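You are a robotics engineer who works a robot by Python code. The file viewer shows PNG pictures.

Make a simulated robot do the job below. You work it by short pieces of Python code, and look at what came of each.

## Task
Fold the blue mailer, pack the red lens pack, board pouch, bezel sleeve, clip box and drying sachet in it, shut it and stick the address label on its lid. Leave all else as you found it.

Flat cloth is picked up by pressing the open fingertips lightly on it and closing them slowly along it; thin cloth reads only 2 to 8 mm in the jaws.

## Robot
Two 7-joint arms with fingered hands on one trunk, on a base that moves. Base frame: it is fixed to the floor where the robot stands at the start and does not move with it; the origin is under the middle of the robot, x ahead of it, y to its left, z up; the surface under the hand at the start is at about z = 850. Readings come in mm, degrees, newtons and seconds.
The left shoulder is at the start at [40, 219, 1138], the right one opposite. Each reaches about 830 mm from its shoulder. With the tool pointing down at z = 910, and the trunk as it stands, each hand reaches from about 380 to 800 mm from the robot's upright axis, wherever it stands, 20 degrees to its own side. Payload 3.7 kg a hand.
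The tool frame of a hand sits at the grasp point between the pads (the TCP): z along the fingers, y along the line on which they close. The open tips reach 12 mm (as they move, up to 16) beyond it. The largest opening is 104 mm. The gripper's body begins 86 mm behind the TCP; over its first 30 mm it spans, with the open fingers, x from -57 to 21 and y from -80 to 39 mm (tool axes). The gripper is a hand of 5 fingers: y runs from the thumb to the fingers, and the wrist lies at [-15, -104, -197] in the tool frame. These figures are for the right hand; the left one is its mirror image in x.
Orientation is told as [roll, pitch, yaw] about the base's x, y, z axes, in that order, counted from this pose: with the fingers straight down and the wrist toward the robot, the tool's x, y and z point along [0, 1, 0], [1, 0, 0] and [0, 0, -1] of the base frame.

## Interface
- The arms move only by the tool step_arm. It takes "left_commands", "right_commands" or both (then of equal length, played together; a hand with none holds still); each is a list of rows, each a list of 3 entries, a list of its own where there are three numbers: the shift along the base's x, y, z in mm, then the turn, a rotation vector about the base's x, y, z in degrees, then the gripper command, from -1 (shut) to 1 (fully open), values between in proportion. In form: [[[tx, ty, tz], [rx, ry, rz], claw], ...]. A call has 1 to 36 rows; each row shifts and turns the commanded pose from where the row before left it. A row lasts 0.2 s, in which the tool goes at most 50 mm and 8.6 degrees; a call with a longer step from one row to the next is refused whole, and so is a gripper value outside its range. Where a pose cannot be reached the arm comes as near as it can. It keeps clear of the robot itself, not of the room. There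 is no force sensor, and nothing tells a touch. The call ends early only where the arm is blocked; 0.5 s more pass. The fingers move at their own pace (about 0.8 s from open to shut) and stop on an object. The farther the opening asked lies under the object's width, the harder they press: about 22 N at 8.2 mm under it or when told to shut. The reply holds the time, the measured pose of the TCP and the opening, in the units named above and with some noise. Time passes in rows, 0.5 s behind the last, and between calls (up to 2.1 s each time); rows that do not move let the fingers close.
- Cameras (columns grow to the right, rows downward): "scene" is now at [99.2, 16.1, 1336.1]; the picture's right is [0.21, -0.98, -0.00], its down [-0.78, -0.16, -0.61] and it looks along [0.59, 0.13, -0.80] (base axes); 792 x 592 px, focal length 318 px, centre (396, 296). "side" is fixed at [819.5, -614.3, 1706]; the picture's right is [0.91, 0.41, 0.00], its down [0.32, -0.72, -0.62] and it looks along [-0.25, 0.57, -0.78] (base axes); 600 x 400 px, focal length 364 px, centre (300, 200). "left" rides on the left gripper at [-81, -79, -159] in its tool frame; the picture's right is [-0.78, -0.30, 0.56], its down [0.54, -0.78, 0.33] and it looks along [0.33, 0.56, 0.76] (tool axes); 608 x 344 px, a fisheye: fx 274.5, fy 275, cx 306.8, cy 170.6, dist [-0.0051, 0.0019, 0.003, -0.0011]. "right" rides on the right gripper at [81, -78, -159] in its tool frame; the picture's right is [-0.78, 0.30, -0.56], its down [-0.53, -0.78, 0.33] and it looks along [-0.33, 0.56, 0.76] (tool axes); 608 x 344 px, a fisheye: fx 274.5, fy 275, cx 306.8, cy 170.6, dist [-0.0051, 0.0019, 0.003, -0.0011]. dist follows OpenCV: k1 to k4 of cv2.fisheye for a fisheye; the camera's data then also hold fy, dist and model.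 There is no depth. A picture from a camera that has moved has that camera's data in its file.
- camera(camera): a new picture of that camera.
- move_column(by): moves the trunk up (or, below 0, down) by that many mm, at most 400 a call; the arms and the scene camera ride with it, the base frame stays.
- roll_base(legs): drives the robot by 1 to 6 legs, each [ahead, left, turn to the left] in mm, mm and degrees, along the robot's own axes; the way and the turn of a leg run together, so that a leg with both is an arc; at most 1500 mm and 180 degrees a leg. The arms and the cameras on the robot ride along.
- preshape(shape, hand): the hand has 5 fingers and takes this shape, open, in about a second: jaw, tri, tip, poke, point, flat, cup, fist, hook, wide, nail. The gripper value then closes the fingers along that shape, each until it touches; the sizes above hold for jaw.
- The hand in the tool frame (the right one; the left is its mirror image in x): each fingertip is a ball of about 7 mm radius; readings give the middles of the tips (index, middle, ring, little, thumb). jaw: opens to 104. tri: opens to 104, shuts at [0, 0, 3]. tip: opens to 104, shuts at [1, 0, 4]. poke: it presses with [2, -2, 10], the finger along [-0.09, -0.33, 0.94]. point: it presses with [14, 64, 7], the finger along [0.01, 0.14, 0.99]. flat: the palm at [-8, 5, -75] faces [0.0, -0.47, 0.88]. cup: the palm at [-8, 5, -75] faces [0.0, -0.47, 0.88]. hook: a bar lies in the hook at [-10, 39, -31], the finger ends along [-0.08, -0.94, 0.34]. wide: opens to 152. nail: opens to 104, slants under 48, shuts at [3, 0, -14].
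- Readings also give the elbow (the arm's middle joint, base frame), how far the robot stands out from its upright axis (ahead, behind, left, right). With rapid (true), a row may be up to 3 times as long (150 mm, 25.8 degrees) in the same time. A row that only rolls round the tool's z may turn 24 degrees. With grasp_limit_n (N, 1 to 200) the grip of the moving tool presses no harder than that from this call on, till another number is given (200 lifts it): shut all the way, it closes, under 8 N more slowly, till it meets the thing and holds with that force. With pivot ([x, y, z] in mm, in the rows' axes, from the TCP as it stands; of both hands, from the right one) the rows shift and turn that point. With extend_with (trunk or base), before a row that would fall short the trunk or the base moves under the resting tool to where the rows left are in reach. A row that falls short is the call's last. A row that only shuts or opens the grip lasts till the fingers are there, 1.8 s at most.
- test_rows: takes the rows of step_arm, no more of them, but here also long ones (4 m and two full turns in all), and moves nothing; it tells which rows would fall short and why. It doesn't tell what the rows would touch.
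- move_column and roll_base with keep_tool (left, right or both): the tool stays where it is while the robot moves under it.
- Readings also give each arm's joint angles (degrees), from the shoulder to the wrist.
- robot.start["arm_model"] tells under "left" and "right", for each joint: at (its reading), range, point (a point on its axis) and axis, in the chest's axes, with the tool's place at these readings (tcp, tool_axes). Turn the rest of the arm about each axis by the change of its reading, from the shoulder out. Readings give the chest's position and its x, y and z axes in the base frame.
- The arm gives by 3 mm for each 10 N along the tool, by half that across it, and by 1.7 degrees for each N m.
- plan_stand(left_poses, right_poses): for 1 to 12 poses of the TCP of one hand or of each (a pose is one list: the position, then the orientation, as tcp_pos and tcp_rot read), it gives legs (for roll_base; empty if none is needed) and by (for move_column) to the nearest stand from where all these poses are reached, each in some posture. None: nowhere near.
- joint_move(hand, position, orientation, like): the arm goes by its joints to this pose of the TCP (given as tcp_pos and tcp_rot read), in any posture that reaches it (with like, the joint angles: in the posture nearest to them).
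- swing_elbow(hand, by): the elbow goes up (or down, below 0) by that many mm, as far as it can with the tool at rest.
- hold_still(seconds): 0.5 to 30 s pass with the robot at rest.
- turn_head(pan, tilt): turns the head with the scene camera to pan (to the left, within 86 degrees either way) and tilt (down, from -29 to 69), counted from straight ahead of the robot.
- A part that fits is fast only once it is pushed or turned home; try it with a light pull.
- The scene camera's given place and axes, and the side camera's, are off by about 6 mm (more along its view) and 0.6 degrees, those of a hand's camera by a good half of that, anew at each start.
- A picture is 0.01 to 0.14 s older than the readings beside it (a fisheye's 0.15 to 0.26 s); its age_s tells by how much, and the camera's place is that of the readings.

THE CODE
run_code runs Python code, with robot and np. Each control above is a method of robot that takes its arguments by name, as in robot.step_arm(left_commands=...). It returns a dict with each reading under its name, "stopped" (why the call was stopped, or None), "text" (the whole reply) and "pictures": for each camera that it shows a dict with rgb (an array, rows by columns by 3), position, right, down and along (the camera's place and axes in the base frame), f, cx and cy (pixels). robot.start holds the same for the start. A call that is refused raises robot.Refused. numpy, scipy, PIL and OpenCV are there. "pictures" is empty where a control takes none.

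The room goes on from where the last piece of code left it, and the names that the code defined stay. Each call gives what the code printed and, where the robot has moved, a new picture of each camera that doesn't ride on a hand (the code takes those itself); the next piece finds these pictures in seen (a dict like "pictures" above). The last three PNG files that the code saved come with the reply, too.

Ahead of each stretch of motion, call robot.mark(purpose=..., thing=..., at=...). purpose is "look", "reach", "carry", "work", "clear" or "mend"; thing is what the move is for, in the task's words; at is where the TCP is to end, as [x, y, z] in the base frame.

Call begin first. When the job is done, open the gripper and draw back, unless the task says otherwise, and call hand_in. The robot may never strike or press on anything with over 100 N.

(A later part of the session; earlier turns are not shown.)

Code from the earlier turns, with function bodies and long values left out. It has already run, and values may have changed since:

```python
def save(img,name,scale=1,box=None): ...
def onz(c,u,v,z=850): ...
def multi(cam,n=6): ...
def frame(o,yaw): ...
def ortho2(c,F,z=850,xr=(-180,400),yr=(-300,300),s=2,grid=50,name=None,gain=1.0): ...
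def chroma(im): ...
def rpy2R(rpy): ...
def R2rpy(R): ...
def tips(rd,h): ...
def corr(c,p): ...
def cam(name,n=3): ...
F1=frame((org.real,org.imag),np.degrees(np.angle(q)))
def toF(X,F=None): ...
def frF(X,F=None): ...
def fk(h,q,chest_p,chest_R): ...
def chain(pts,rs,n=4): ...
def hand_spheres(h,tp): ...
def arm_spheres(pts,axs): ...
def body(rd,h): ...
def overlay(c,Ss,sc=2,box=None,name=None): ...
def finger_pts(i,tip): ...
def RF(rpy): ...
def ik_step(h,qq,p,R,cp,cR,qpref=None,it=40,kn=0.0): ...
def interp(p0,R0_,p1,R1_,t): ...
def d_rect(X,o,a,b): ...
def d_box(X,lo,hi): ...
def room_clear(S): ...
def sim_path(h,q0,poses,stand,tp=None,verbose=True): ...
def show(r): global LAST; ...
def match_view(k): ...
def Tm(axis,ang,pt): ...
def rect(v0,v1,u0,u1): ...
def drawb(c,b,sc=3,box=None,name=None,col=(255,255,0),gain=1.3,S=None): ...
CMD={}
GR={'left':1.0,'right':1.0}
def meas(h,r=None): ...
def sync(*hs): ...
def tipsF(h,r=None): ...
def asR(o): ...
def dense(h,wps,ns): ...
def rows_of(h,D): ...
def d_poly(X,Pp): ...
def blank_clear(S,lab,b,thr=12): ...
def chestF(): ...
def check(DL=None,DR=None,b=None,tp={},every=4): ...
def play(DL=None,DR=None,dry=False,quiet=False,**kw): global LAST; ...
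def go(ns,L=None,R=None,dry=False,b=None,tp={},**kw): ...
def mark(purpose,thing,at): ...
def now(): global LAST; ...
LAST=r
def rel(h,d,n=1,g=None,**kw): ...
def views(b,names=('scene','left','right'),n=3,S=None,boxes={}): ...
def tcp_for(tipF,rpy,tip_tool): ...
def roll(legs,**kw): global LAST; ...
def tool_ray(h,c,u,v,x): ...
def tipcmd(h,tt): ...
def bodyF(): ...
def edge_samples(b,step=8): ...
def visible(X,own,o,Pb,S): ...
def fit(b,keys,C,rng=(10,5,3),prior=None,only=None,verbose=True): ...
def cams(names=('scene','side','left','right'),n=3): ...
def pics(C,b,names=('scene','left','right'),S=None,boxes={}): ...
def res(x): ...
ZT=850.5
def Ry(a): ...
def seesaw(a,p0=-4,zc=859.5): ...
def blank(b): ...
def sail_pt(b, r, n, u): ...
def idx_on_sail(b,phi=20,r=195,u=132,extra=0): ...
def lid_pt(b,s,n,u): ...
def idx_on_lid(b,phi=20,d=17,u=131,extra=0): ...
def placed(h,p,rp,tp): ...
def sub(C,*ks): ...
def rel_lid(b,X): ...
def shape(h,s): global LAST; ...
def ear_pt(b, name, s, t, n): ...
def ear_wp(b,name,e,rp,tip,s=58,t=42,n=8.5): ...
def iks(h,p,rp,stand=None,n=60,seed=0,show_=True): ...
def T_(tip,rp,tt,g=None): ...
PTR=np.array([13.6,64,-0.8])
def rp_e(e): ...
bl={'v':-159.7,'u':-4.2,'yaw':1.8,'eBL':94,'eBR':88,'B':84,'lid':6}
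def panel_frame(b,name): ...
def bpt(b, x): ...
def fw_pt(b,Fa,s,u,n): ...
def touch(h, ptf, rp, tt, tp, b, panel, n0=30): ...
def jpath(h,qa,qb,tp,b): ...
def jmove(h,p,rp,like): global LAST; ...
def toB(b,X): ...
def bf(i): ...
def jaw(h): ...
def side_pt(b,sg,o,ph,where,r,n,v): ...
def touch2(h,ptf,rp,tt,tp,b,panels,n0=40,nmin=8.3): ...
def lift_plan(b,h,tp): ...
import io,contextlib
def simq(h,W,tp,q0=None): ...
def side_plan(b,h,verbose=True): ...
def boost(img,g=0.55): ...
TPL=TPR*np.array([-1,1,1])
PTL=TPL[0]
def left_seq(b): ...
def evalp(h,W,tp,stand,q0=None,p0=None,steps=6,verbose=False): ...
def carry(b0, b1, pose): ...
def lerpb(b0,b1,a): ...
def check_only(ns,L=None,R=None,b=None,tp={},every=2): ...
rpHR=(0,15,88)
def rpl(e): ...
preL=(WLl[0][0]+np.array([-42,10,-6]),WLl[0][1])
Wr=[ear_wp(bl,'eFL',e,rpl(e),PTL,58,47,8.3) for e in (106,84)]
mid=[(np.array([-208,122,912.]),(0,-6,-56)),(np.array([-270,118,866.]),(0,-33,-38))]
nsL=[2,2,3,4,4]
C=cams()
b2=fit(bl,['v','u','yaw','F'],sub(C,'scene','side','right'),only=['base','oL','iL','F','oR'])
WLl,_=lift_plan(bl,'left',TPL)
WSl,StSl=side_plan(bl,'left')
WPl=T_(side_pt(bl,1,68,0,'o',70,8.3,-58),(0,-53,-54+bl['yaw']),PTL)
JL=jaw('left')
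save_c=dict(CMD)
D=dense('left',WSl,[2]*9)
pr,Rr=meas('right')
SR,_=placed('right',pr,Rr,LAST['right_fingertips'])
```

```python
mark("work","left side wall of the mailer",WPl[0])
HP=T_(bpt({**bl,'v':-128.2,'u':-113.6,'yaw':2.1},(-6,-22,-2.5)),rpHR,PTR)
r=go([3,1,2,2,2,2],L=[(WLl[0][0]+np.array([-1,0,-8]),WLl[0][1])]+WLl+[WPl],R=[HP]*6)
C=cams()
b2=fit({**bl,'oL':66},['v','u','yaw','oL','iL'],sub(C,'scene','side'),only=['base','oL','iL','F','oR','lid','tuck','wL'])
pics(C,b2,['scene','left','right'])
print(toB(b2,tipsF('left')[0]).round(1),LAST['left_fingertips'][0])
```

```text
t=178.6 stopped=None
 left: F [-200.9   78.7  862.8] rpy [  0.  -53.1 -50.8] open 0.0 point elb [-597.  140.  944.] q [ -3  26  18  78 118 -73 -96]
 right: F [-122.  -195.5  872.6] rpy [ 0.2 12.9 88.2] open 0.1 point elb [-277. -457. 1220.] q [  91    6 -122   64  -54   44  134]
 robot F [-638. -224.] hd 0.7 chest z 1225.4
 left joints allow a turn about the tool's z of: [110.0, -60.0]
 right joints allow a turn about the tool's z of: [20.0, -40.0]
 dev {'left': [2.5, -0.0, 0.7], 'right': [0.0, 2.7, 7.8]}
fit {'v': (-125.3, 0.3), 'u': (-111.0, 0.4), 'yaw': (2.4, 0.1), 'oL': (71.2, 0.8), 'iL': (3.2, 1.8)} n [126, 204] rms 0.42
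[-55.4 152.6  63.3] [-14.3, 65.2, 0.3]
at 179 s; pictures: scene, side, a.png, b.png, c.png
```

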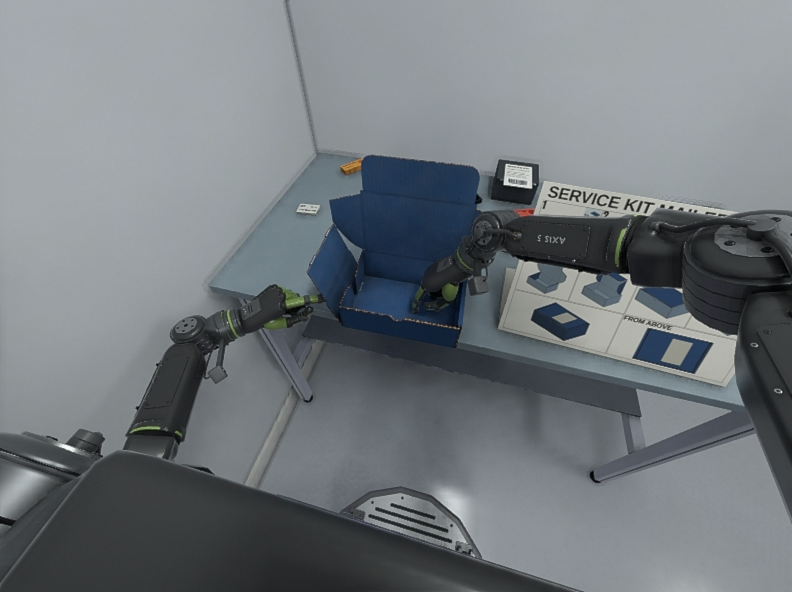

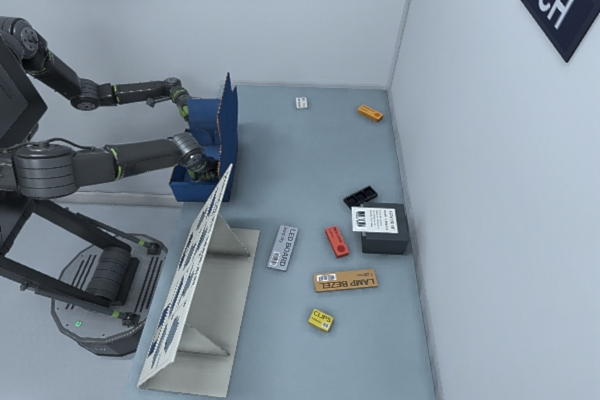

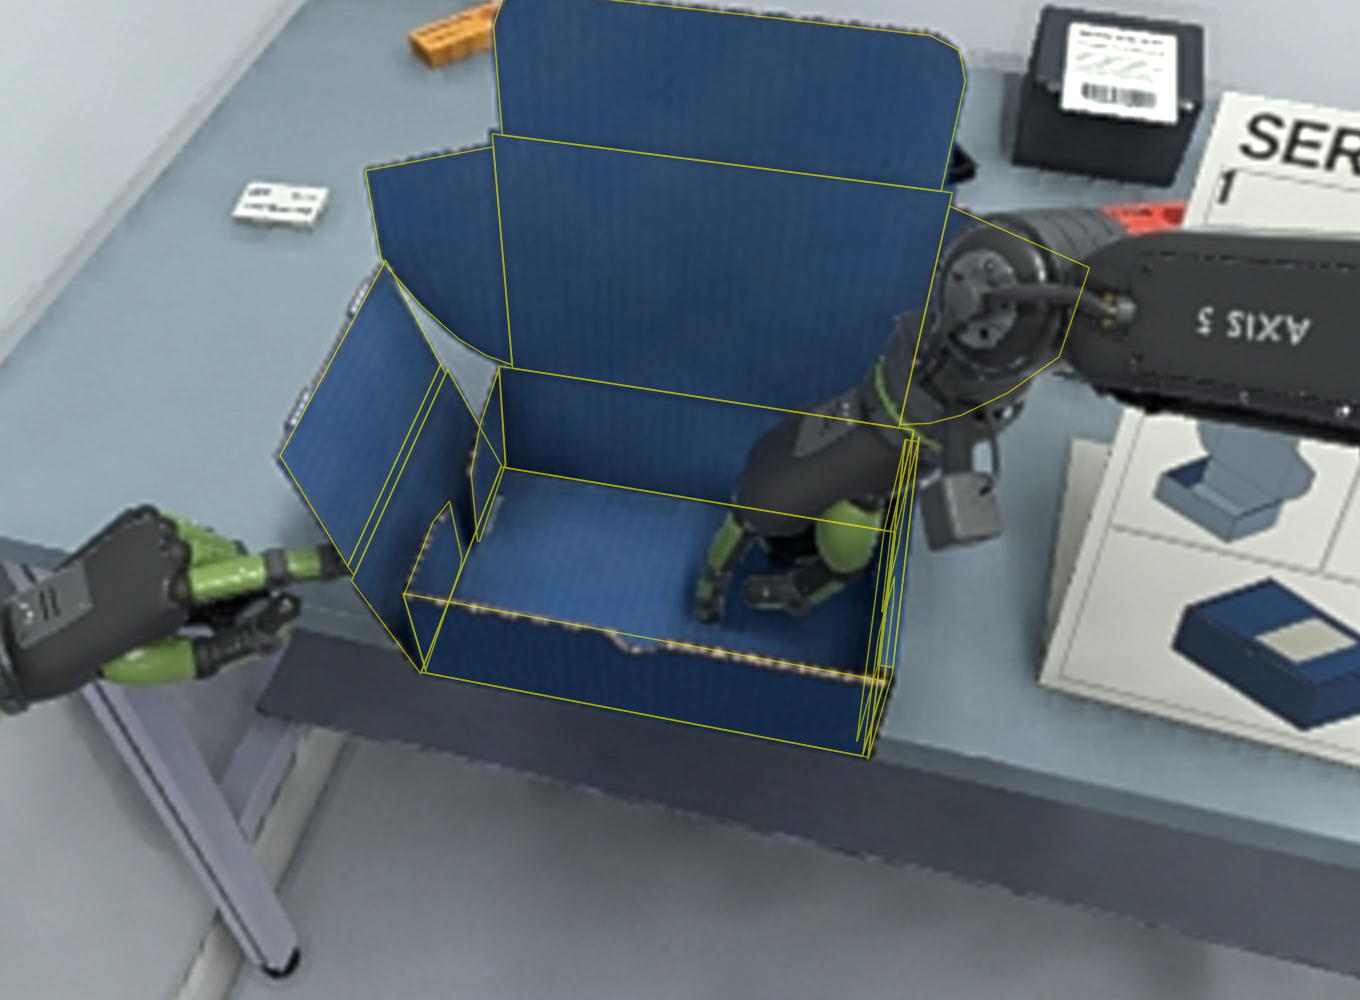

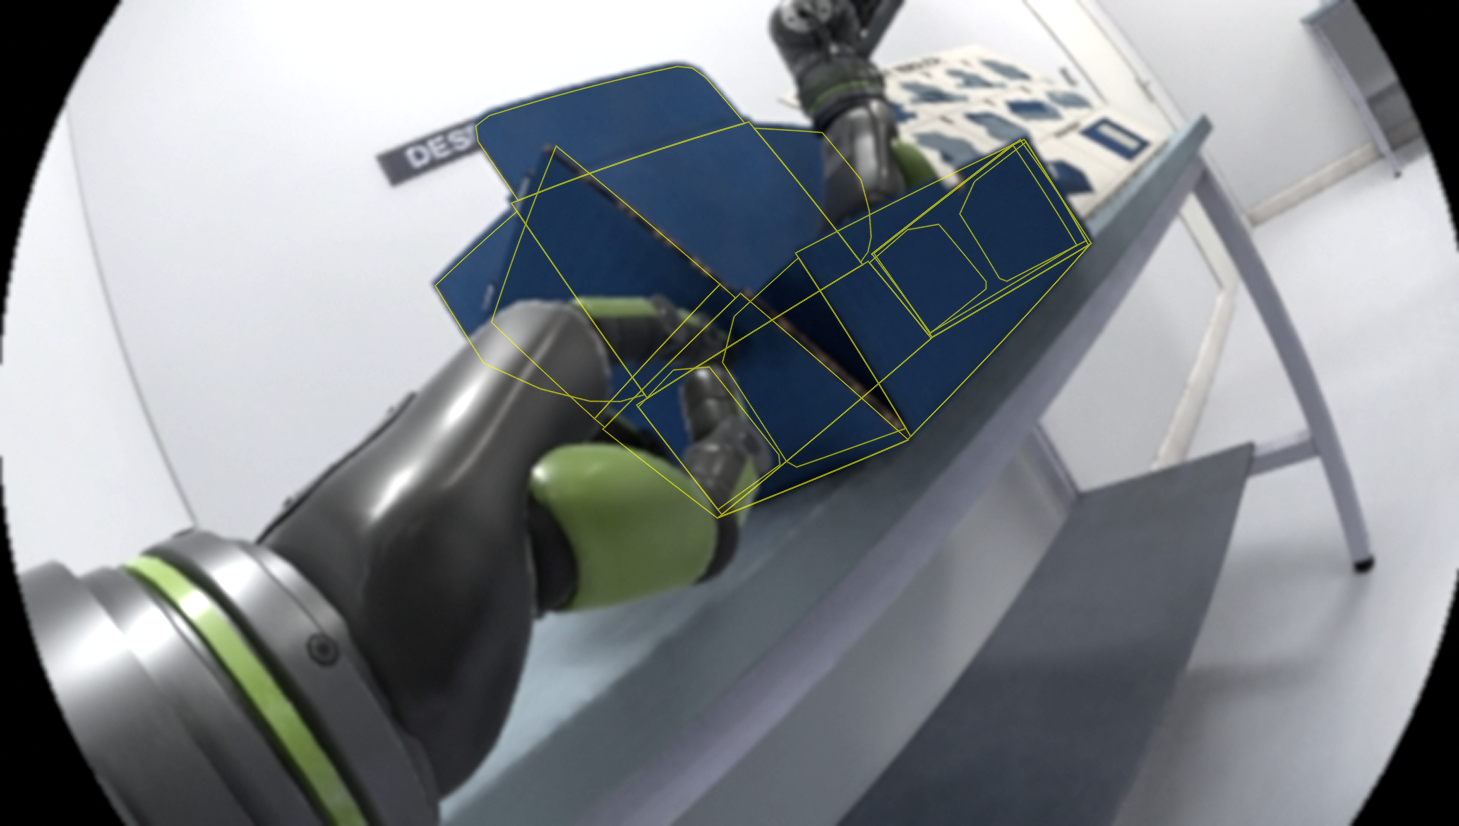

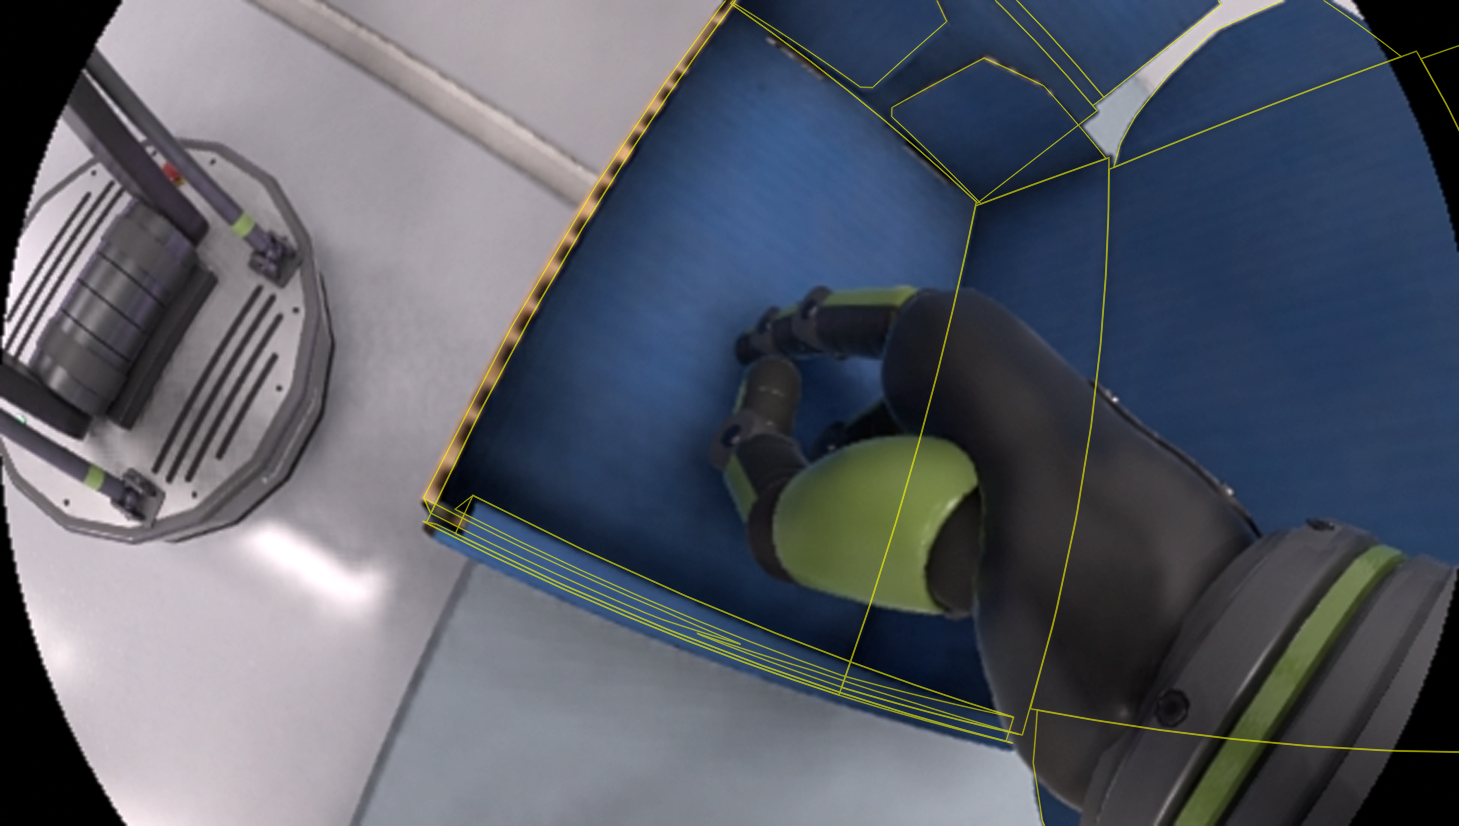

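```python
bl.update({'v':-125.2,'u':-110.6,'yaw':2.6})
with contextlib.redirect_stdout(io.StringIO()): WSl,StSl=side_plan(bl,'left')
mark("work","left side wall of the mailer",WSl[-1][0])
r=shape('left','jaw')
r=go([2,2,2,2,2,2,2],L=WSl[:7],grasp_limit_n=200)
C=cams()
b2={**bl,'oL':90,'iL':135}
pics(C,b2,['scene','left','right'])
print([toB(b2,t).round(1).tolist() for t in tipsF('left')])
```

```text
left jaw [[-6.9, 58.3, 2.9], [11.4, 50.0, 4.6], [27.5, 49.3, 2.1], [43.3, 47.7, -15.0], [-1.5, -54.7, 3.2]] None
t=183.0 stopped=None
 left: F [-134.8  -10.3  904.9] rpy [  0.1  -8.6 -87.6] open 49.9 jaw elb [-412.  166. 1036.] q [ 40  34 -26  75  87 -89 -71]
 right: F [-121.7 -195.5  872.6] rpy [ 0.2 12.9 88.1] open 0.0 point elb [-278. -458. 1221.] q [  91    6 -122   64  -54   44  134]
 robot F [-638. -224.] hd 0.7 chest z 1225.5
 left joints allow a turn about the tool's z of: [110.0, -170.0]
 dev {'left': [1.0, 0.7, 2.3], 'right': [0.2, 2.8, 7.8]}
[[-11.2, 68.4, 54.5], [5.4, 67.2, 55.1], [23.1, 70.8, 57.9], [36.9, 71.9, 69.2], [-5.1, 130.3, 45.8]]
at 183 s; pictures: scene, side, a.png, b.png, c.png
```

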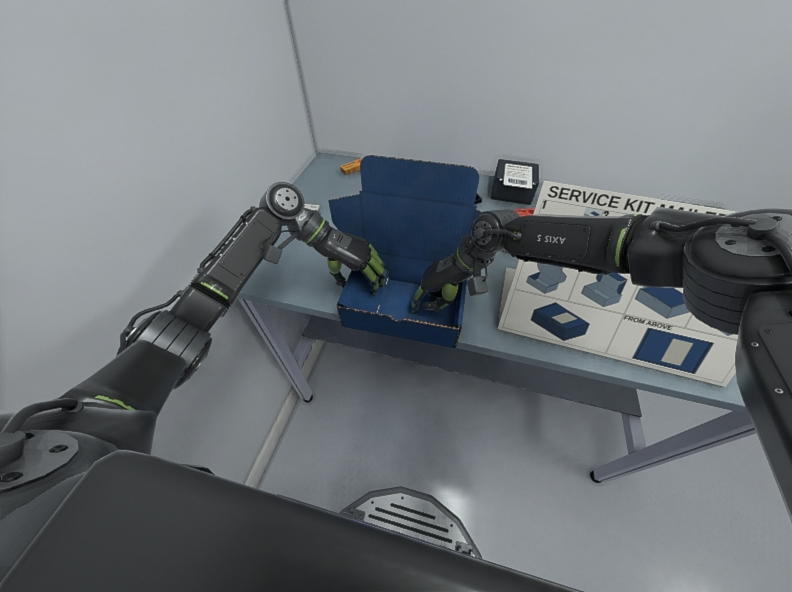

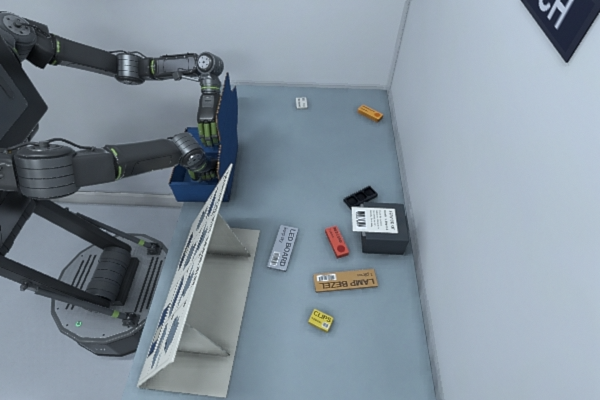

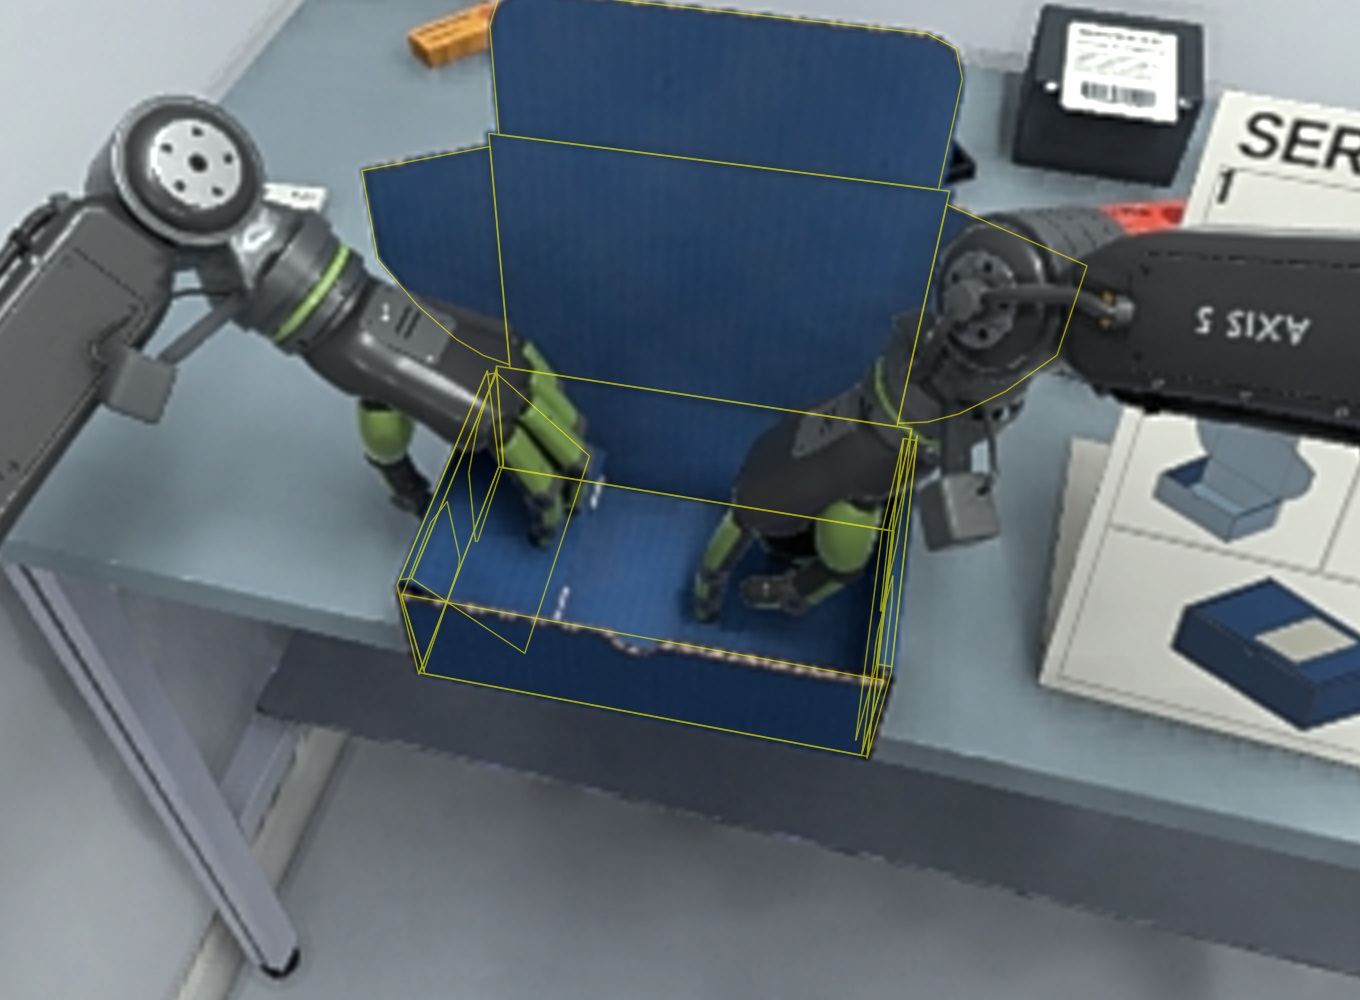

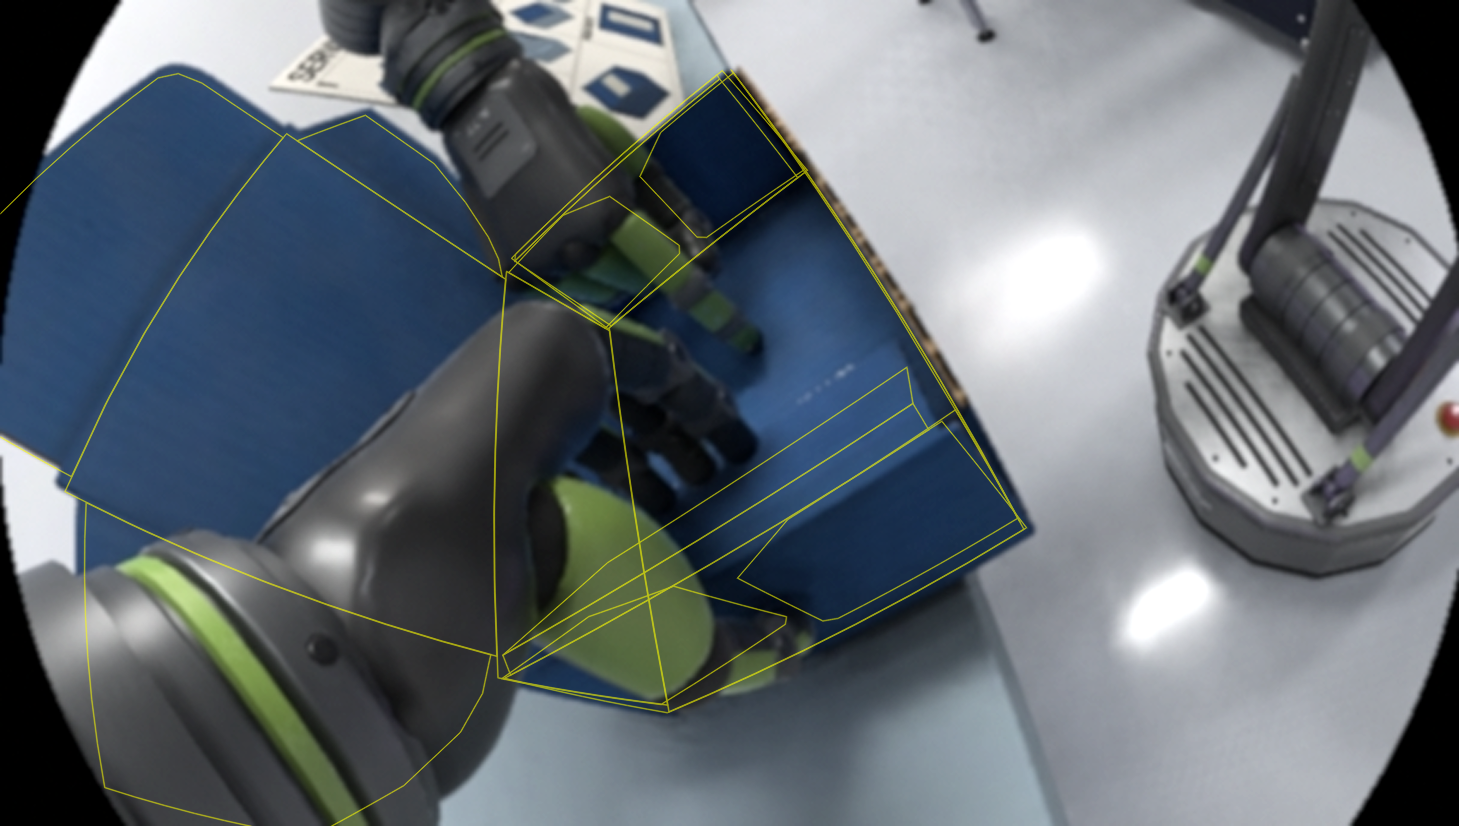

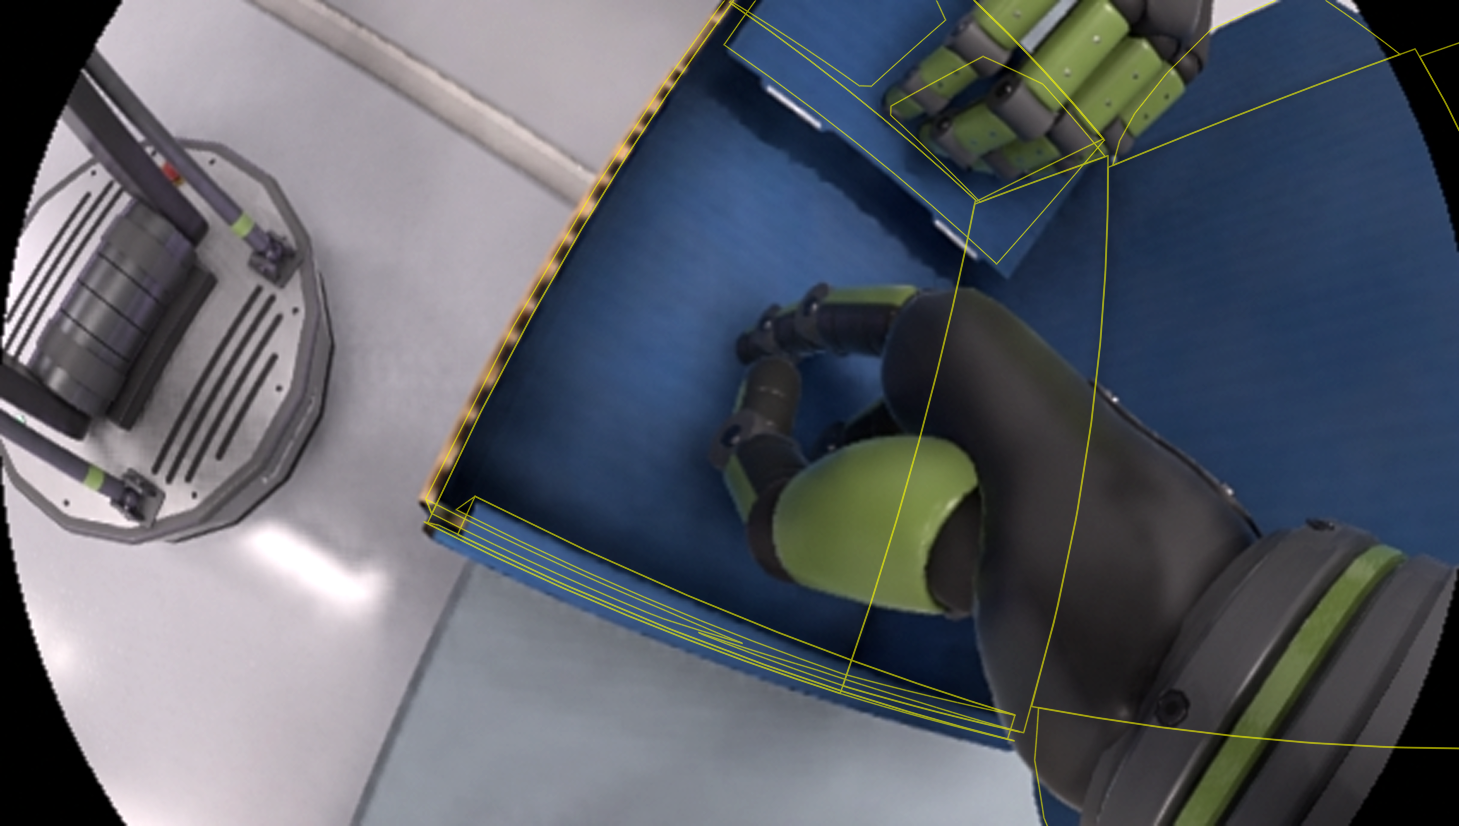

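```python
mark("work","left side wall of the mailer: press the tabs into the slots",WSl[-1][0])
r=go([2,3,3],L=[WSl[7],(WSl[8][0],WSl[8][1],-0.9),(None,None,-1)])
r=robot.hold_still(seconds=1.0); show(r)
print([toB(bl,t).round(1).tolist() for t in tipsF('left')],LAST['left_fingertips'])
C=cams(n=5)
save(boost(C['right']['rgb'],0.55),'a.png',10,(295,0,425,105))
```

```text
t=185.7 stopped=None
 left: F [-135.4    3.3  886.7] rpy [  0.    5.4 -87.6] open 24.3 jaw elb [-399.  168. 1040.] q [ 43  34 -32  78  76 -91 -66]
 right: F [-122.1 -195.7  872.4] rpy [ 0.2 12.9 88.1] open 96.0 point elb [-278. -454. 1223.] q [  91    6 -122   64  -54   44  134]
 robot F [-638. -224.] hd 0.7 chest z 1225.5
 left joints allow a turn about the tool's z of: [120.0, -180.0]
 dev {'left': [1.1, -0.6, 2.2], 'right': [-0.2, 2.6, 7.6]}
t=186.7 stopped=None
 left: F [-135.2    3.6  886.7] rpy [  0.    5.4 -87.6] open 22.6 jaw elb [-399.  168. 1040.] q [ 43  34 -32  78  76 -91 -66]
 right: F [-121.8 -195.5  872.6] rpy [ 0.1 12.9 88.1] open 0.0 point elb [-278. -454. 1223.] q [  91    6 -122   64  -54   44  134]
 robot F [-638. -224.] hd 0.7 chest z 1225.5
[[-10.6, 97.0, 28.9], [5.9, 94.7, 29.2], [22.6, 95.2, 33.6], [38.4, 97.3, 46.3], [-5.8, 129.9, 34.0]] [[-5.7, 18.1, 4.6], [10.8, 20.3, 4.1], [27.5, 19.3, -0.2], [43.3, 16.0, -12.7], [-1.0, -15.2, 2.6]]
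at 190 s; pictures: scene, side, a.png
```

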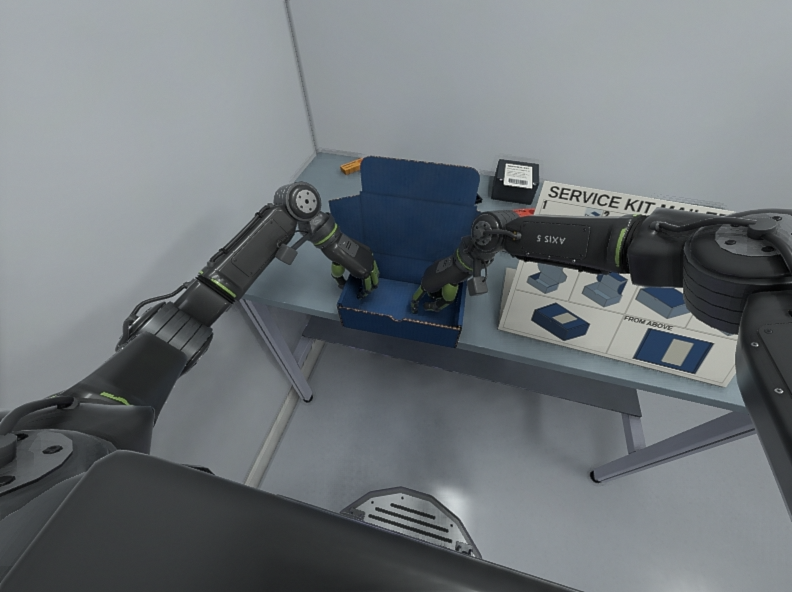

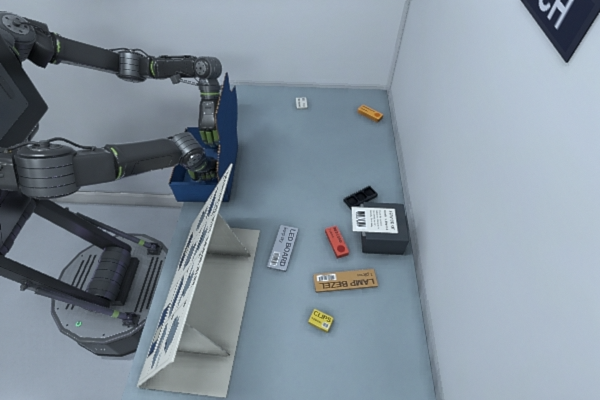

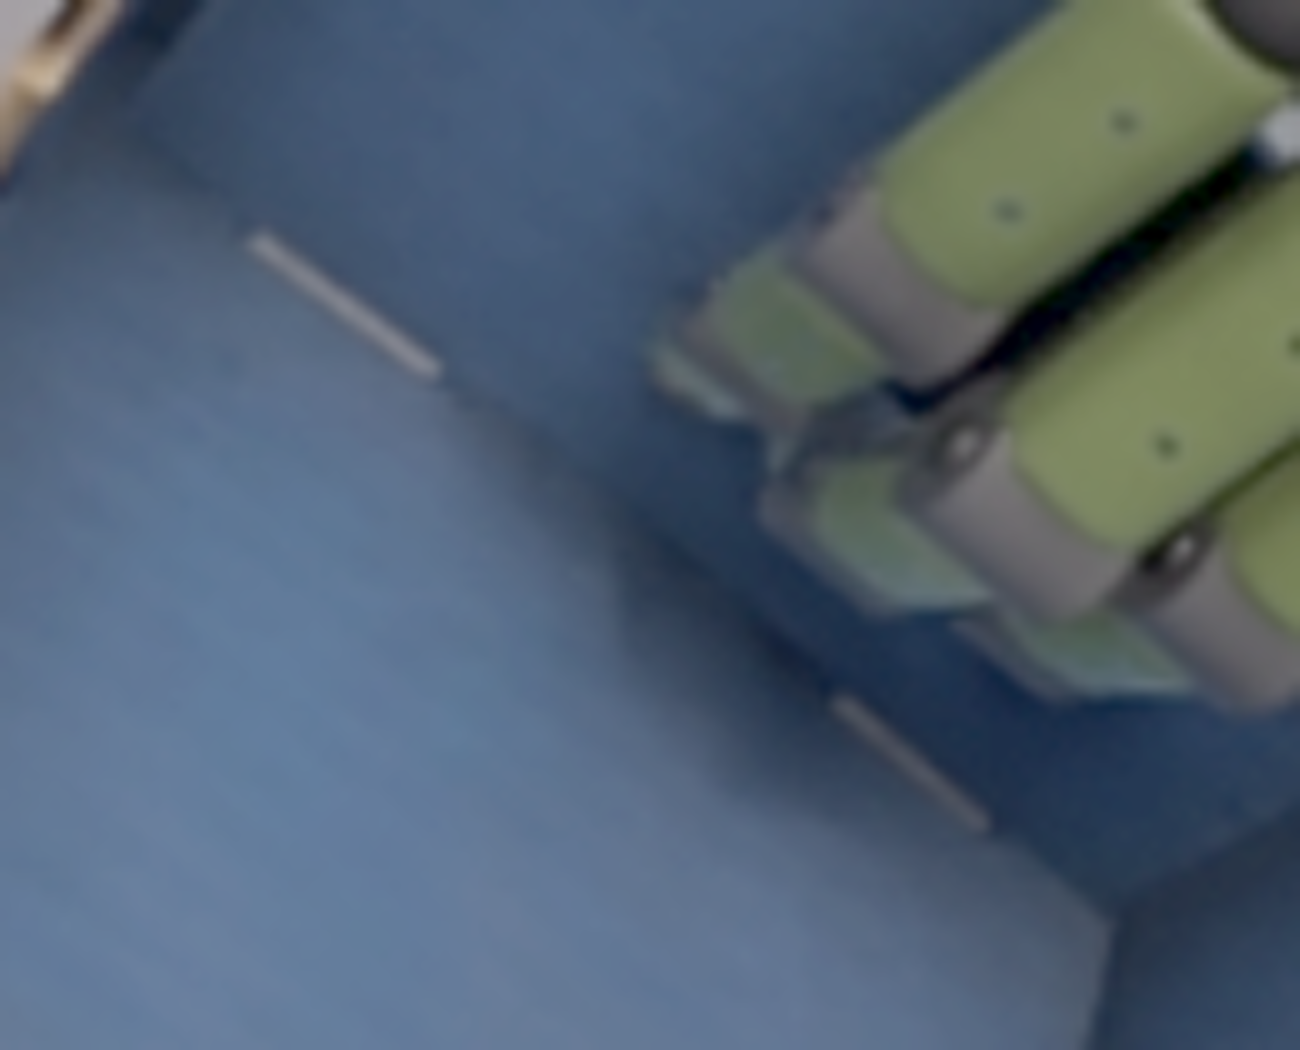

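```python
r=robot.hold_still(seconds=0.5); show(r)
print([toB(bl,t).round(1).tolist() for t in tipsF('left')],LAST['left_fingertips'])
C=cams(n=5); c=C['right']
save(boost(c['rgb'],0.55),'a.png',10,(295,0,425,105))
for nm,px in (('tab a',(295+25.5,23.8)),('tab b',(295+43.5,37.2)),('tab2 a',(295+84,70.3)),('tab2 b',(295+98.5,82.5)),('slot seen before',(772/2.4,42/2.4)),('slot2',(945/2.4,180/2.4))):
    print(nm,[toB(bl,toF(onz(c,px[0],px[1],z))).round(1).tolist() for z in (852.5,854.5)])
save(boost(C['left']['rgb'],0.7),'b.png',6,(220,110,450,300))
```

```text
t=190.7 stopped=None
 left: F [-135.3    7.4  886. ] rpy [ -0.1   5.6 -87.4] open 17.9 jaw elb [-404.  170. 1040.] q [ 43  34 -32  78  76 -91 -66]
 right: F [-121.7 -195.4  872.8] rpy [ 0.2 12.9 88.1] open 0.0 point elb [-278. -458. 1222.] q [  91    6 -122   64  -54   44  134]
 robot F [-638. -224.] hd 0.7 chest z 1224.0
[[-10.3, 104.9, 30.2], [5.3, 103.3, 30.9], [22.5, 103.2, 33.4], [38.3, 101.9, 45.1], [-6.2, 130.4, 34.4]] [[-5.6, 13.8, 3.0], [10.0, 15.3, 2.1], [27.2, 15.1, -0.4], [43.0, 15.3, -12.2], [-1.5, -12.0, 1.3]]
tab a [[-50.1, 104.0, 1.0], [-50.4, 101.6, 3.0]]
tab b [[-26.3, 104.0, 1.0], [-26.9, 101.6, 3.0]]
tab2 a [[32.6, 103.4, 1.0], [31.4, 101.0, 3.0]]
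tab2 b [[56.2, 104.0, 1.0], [54.7, 101.6, 3.0]]
slot seen before [[-52.5, 113.8, 1.0], [-52.8, 111.3, 3.0]]
slot2 [[54.0, 114.9, 1.0], [52.6, 112.4, 3.0]]
at 191 s; pictures: scene, side, a.png, b.png
```

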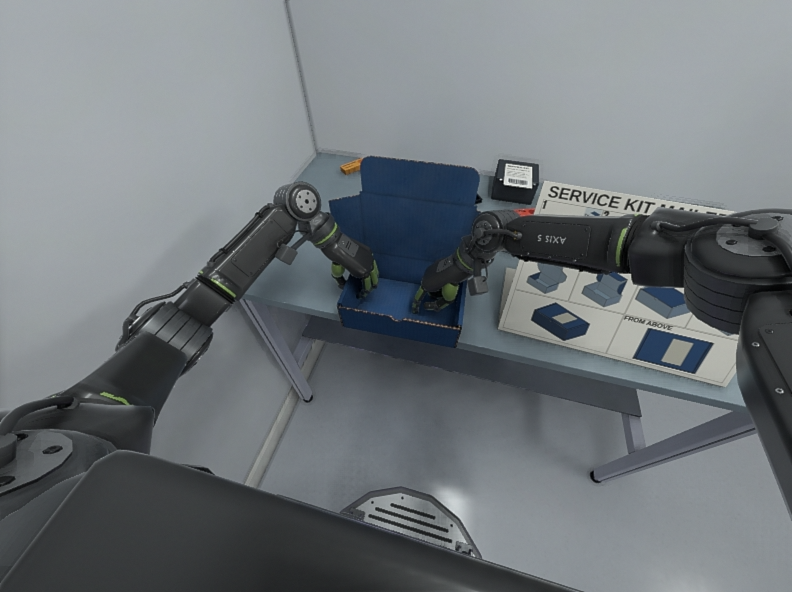

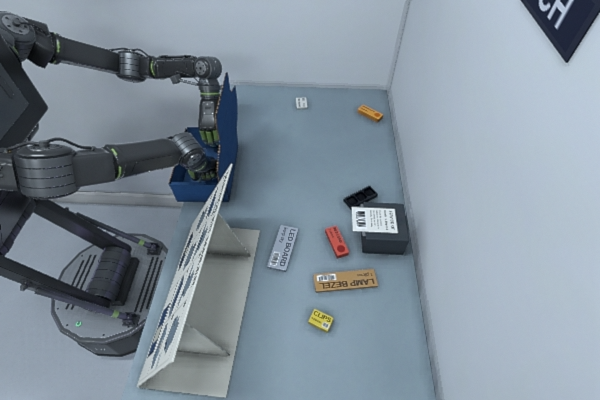

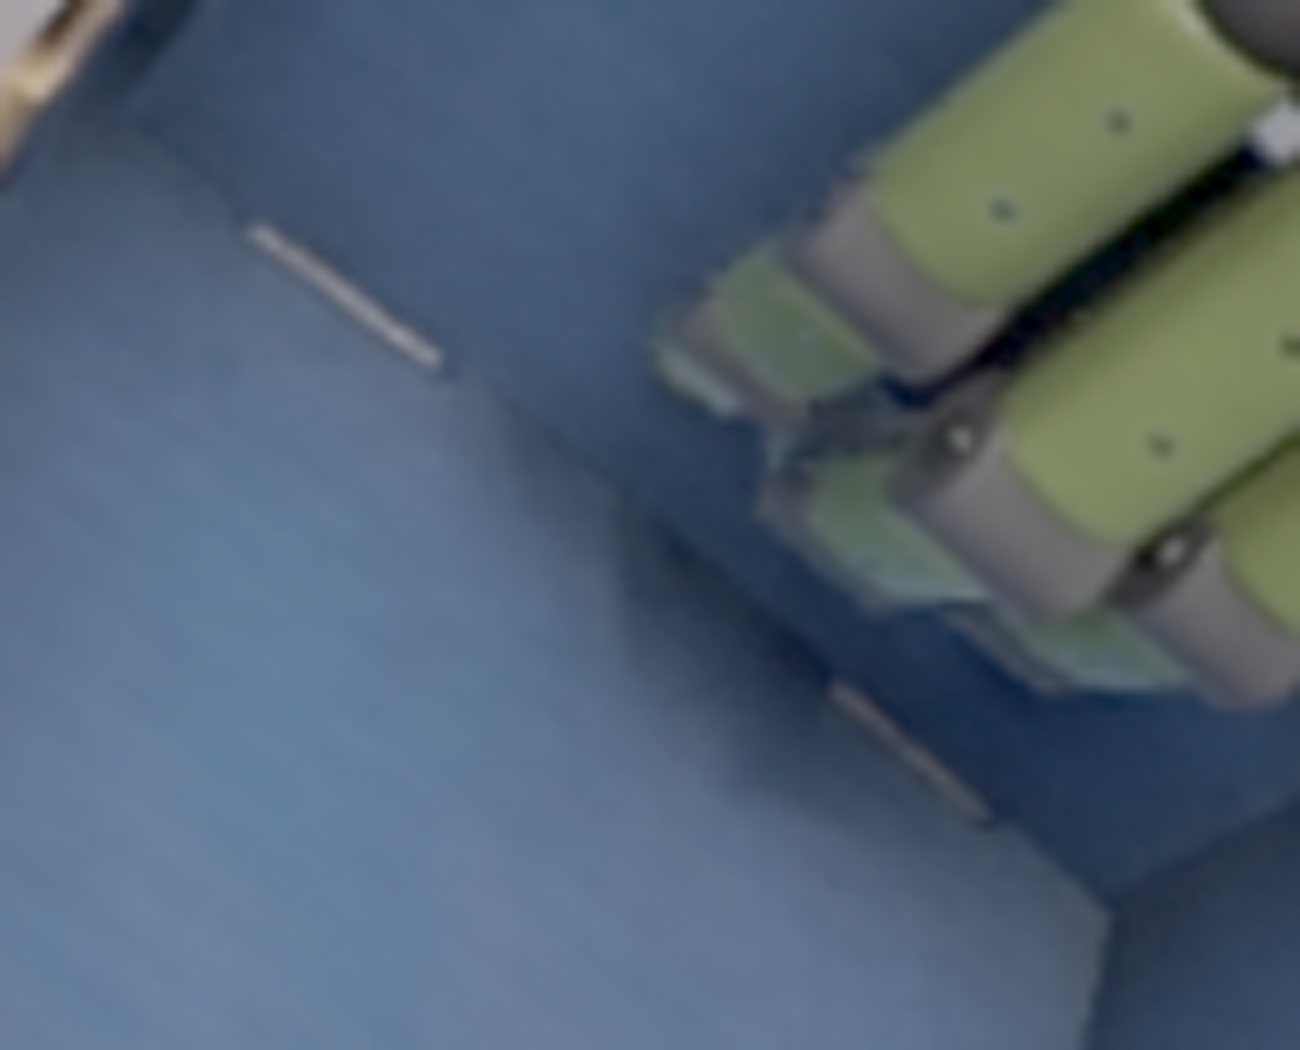

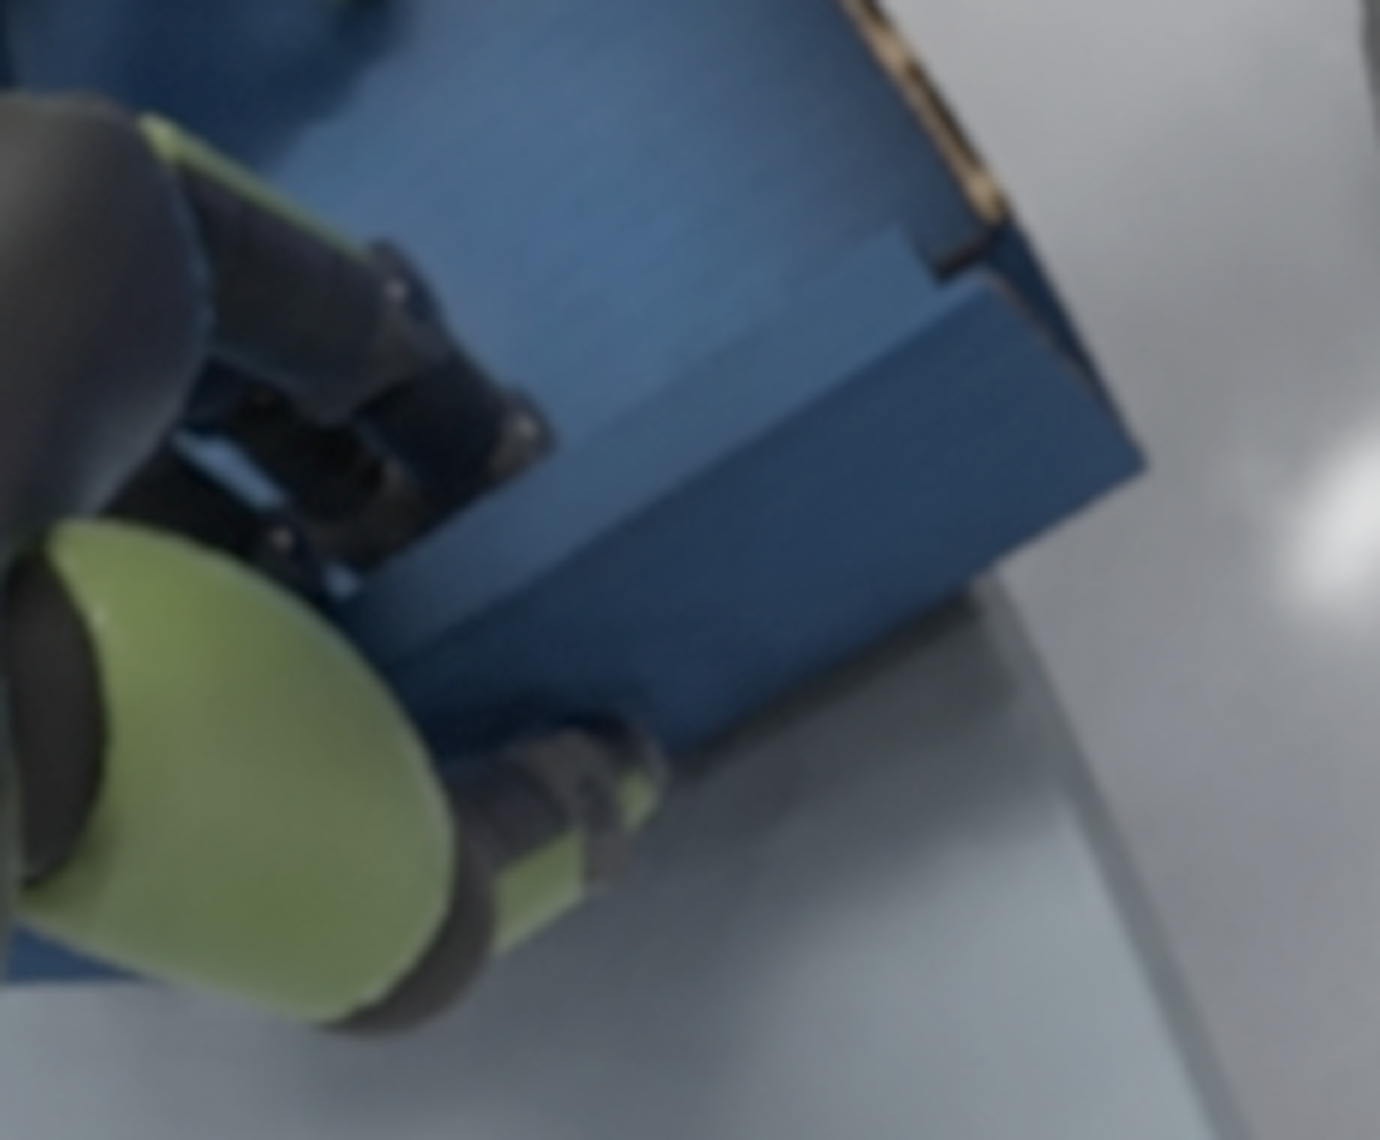

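```python
r=robot.hold_still(seconds=2.0); show(r)
print([toB(bl,t).round(1).tolist() for t in tipsF('left')],LAST['left_fingertips'])
C=cams(n=5); c=C['right']
save(boost(c['rgb'],0.55),'a.png',10,(295,0,425,105))
```

```text
t=192.9 stopped=None
 left: F [-136.3    7.7  886.1] rpy [ -0.1   5.7 -87.4] open 13.9 jaw elb [-404.  170. 1040.] q [ 43  34 -32  78  76 -91 -66]
 right: F [-121.8 -195.4  872.7] rpy [ 0.2 12.9 88.2] open 0.0 point elb [-278. -458. 1222.] q [  91    6 -122   64  -54   44  134]
 robot F [-638. -224.] hd 0.7 chest z 1224.0
[[-11.8, 107.4, 30.3], [5.3, 106.3, 31.4], [21.1, 105.8, 34.4], [37.2, 105.4, 45.4], [-6.0, 128.1, 34.0]] [[-6.0, 11.6, 3.2], [11.1, 12.6, 1.9], [26.9, 12.8, -1.1], [42.9, 12.1, -12.1], [-0.2, -9.3, 1.5]]
at 193 s; pictures: scene, side, a.png
```

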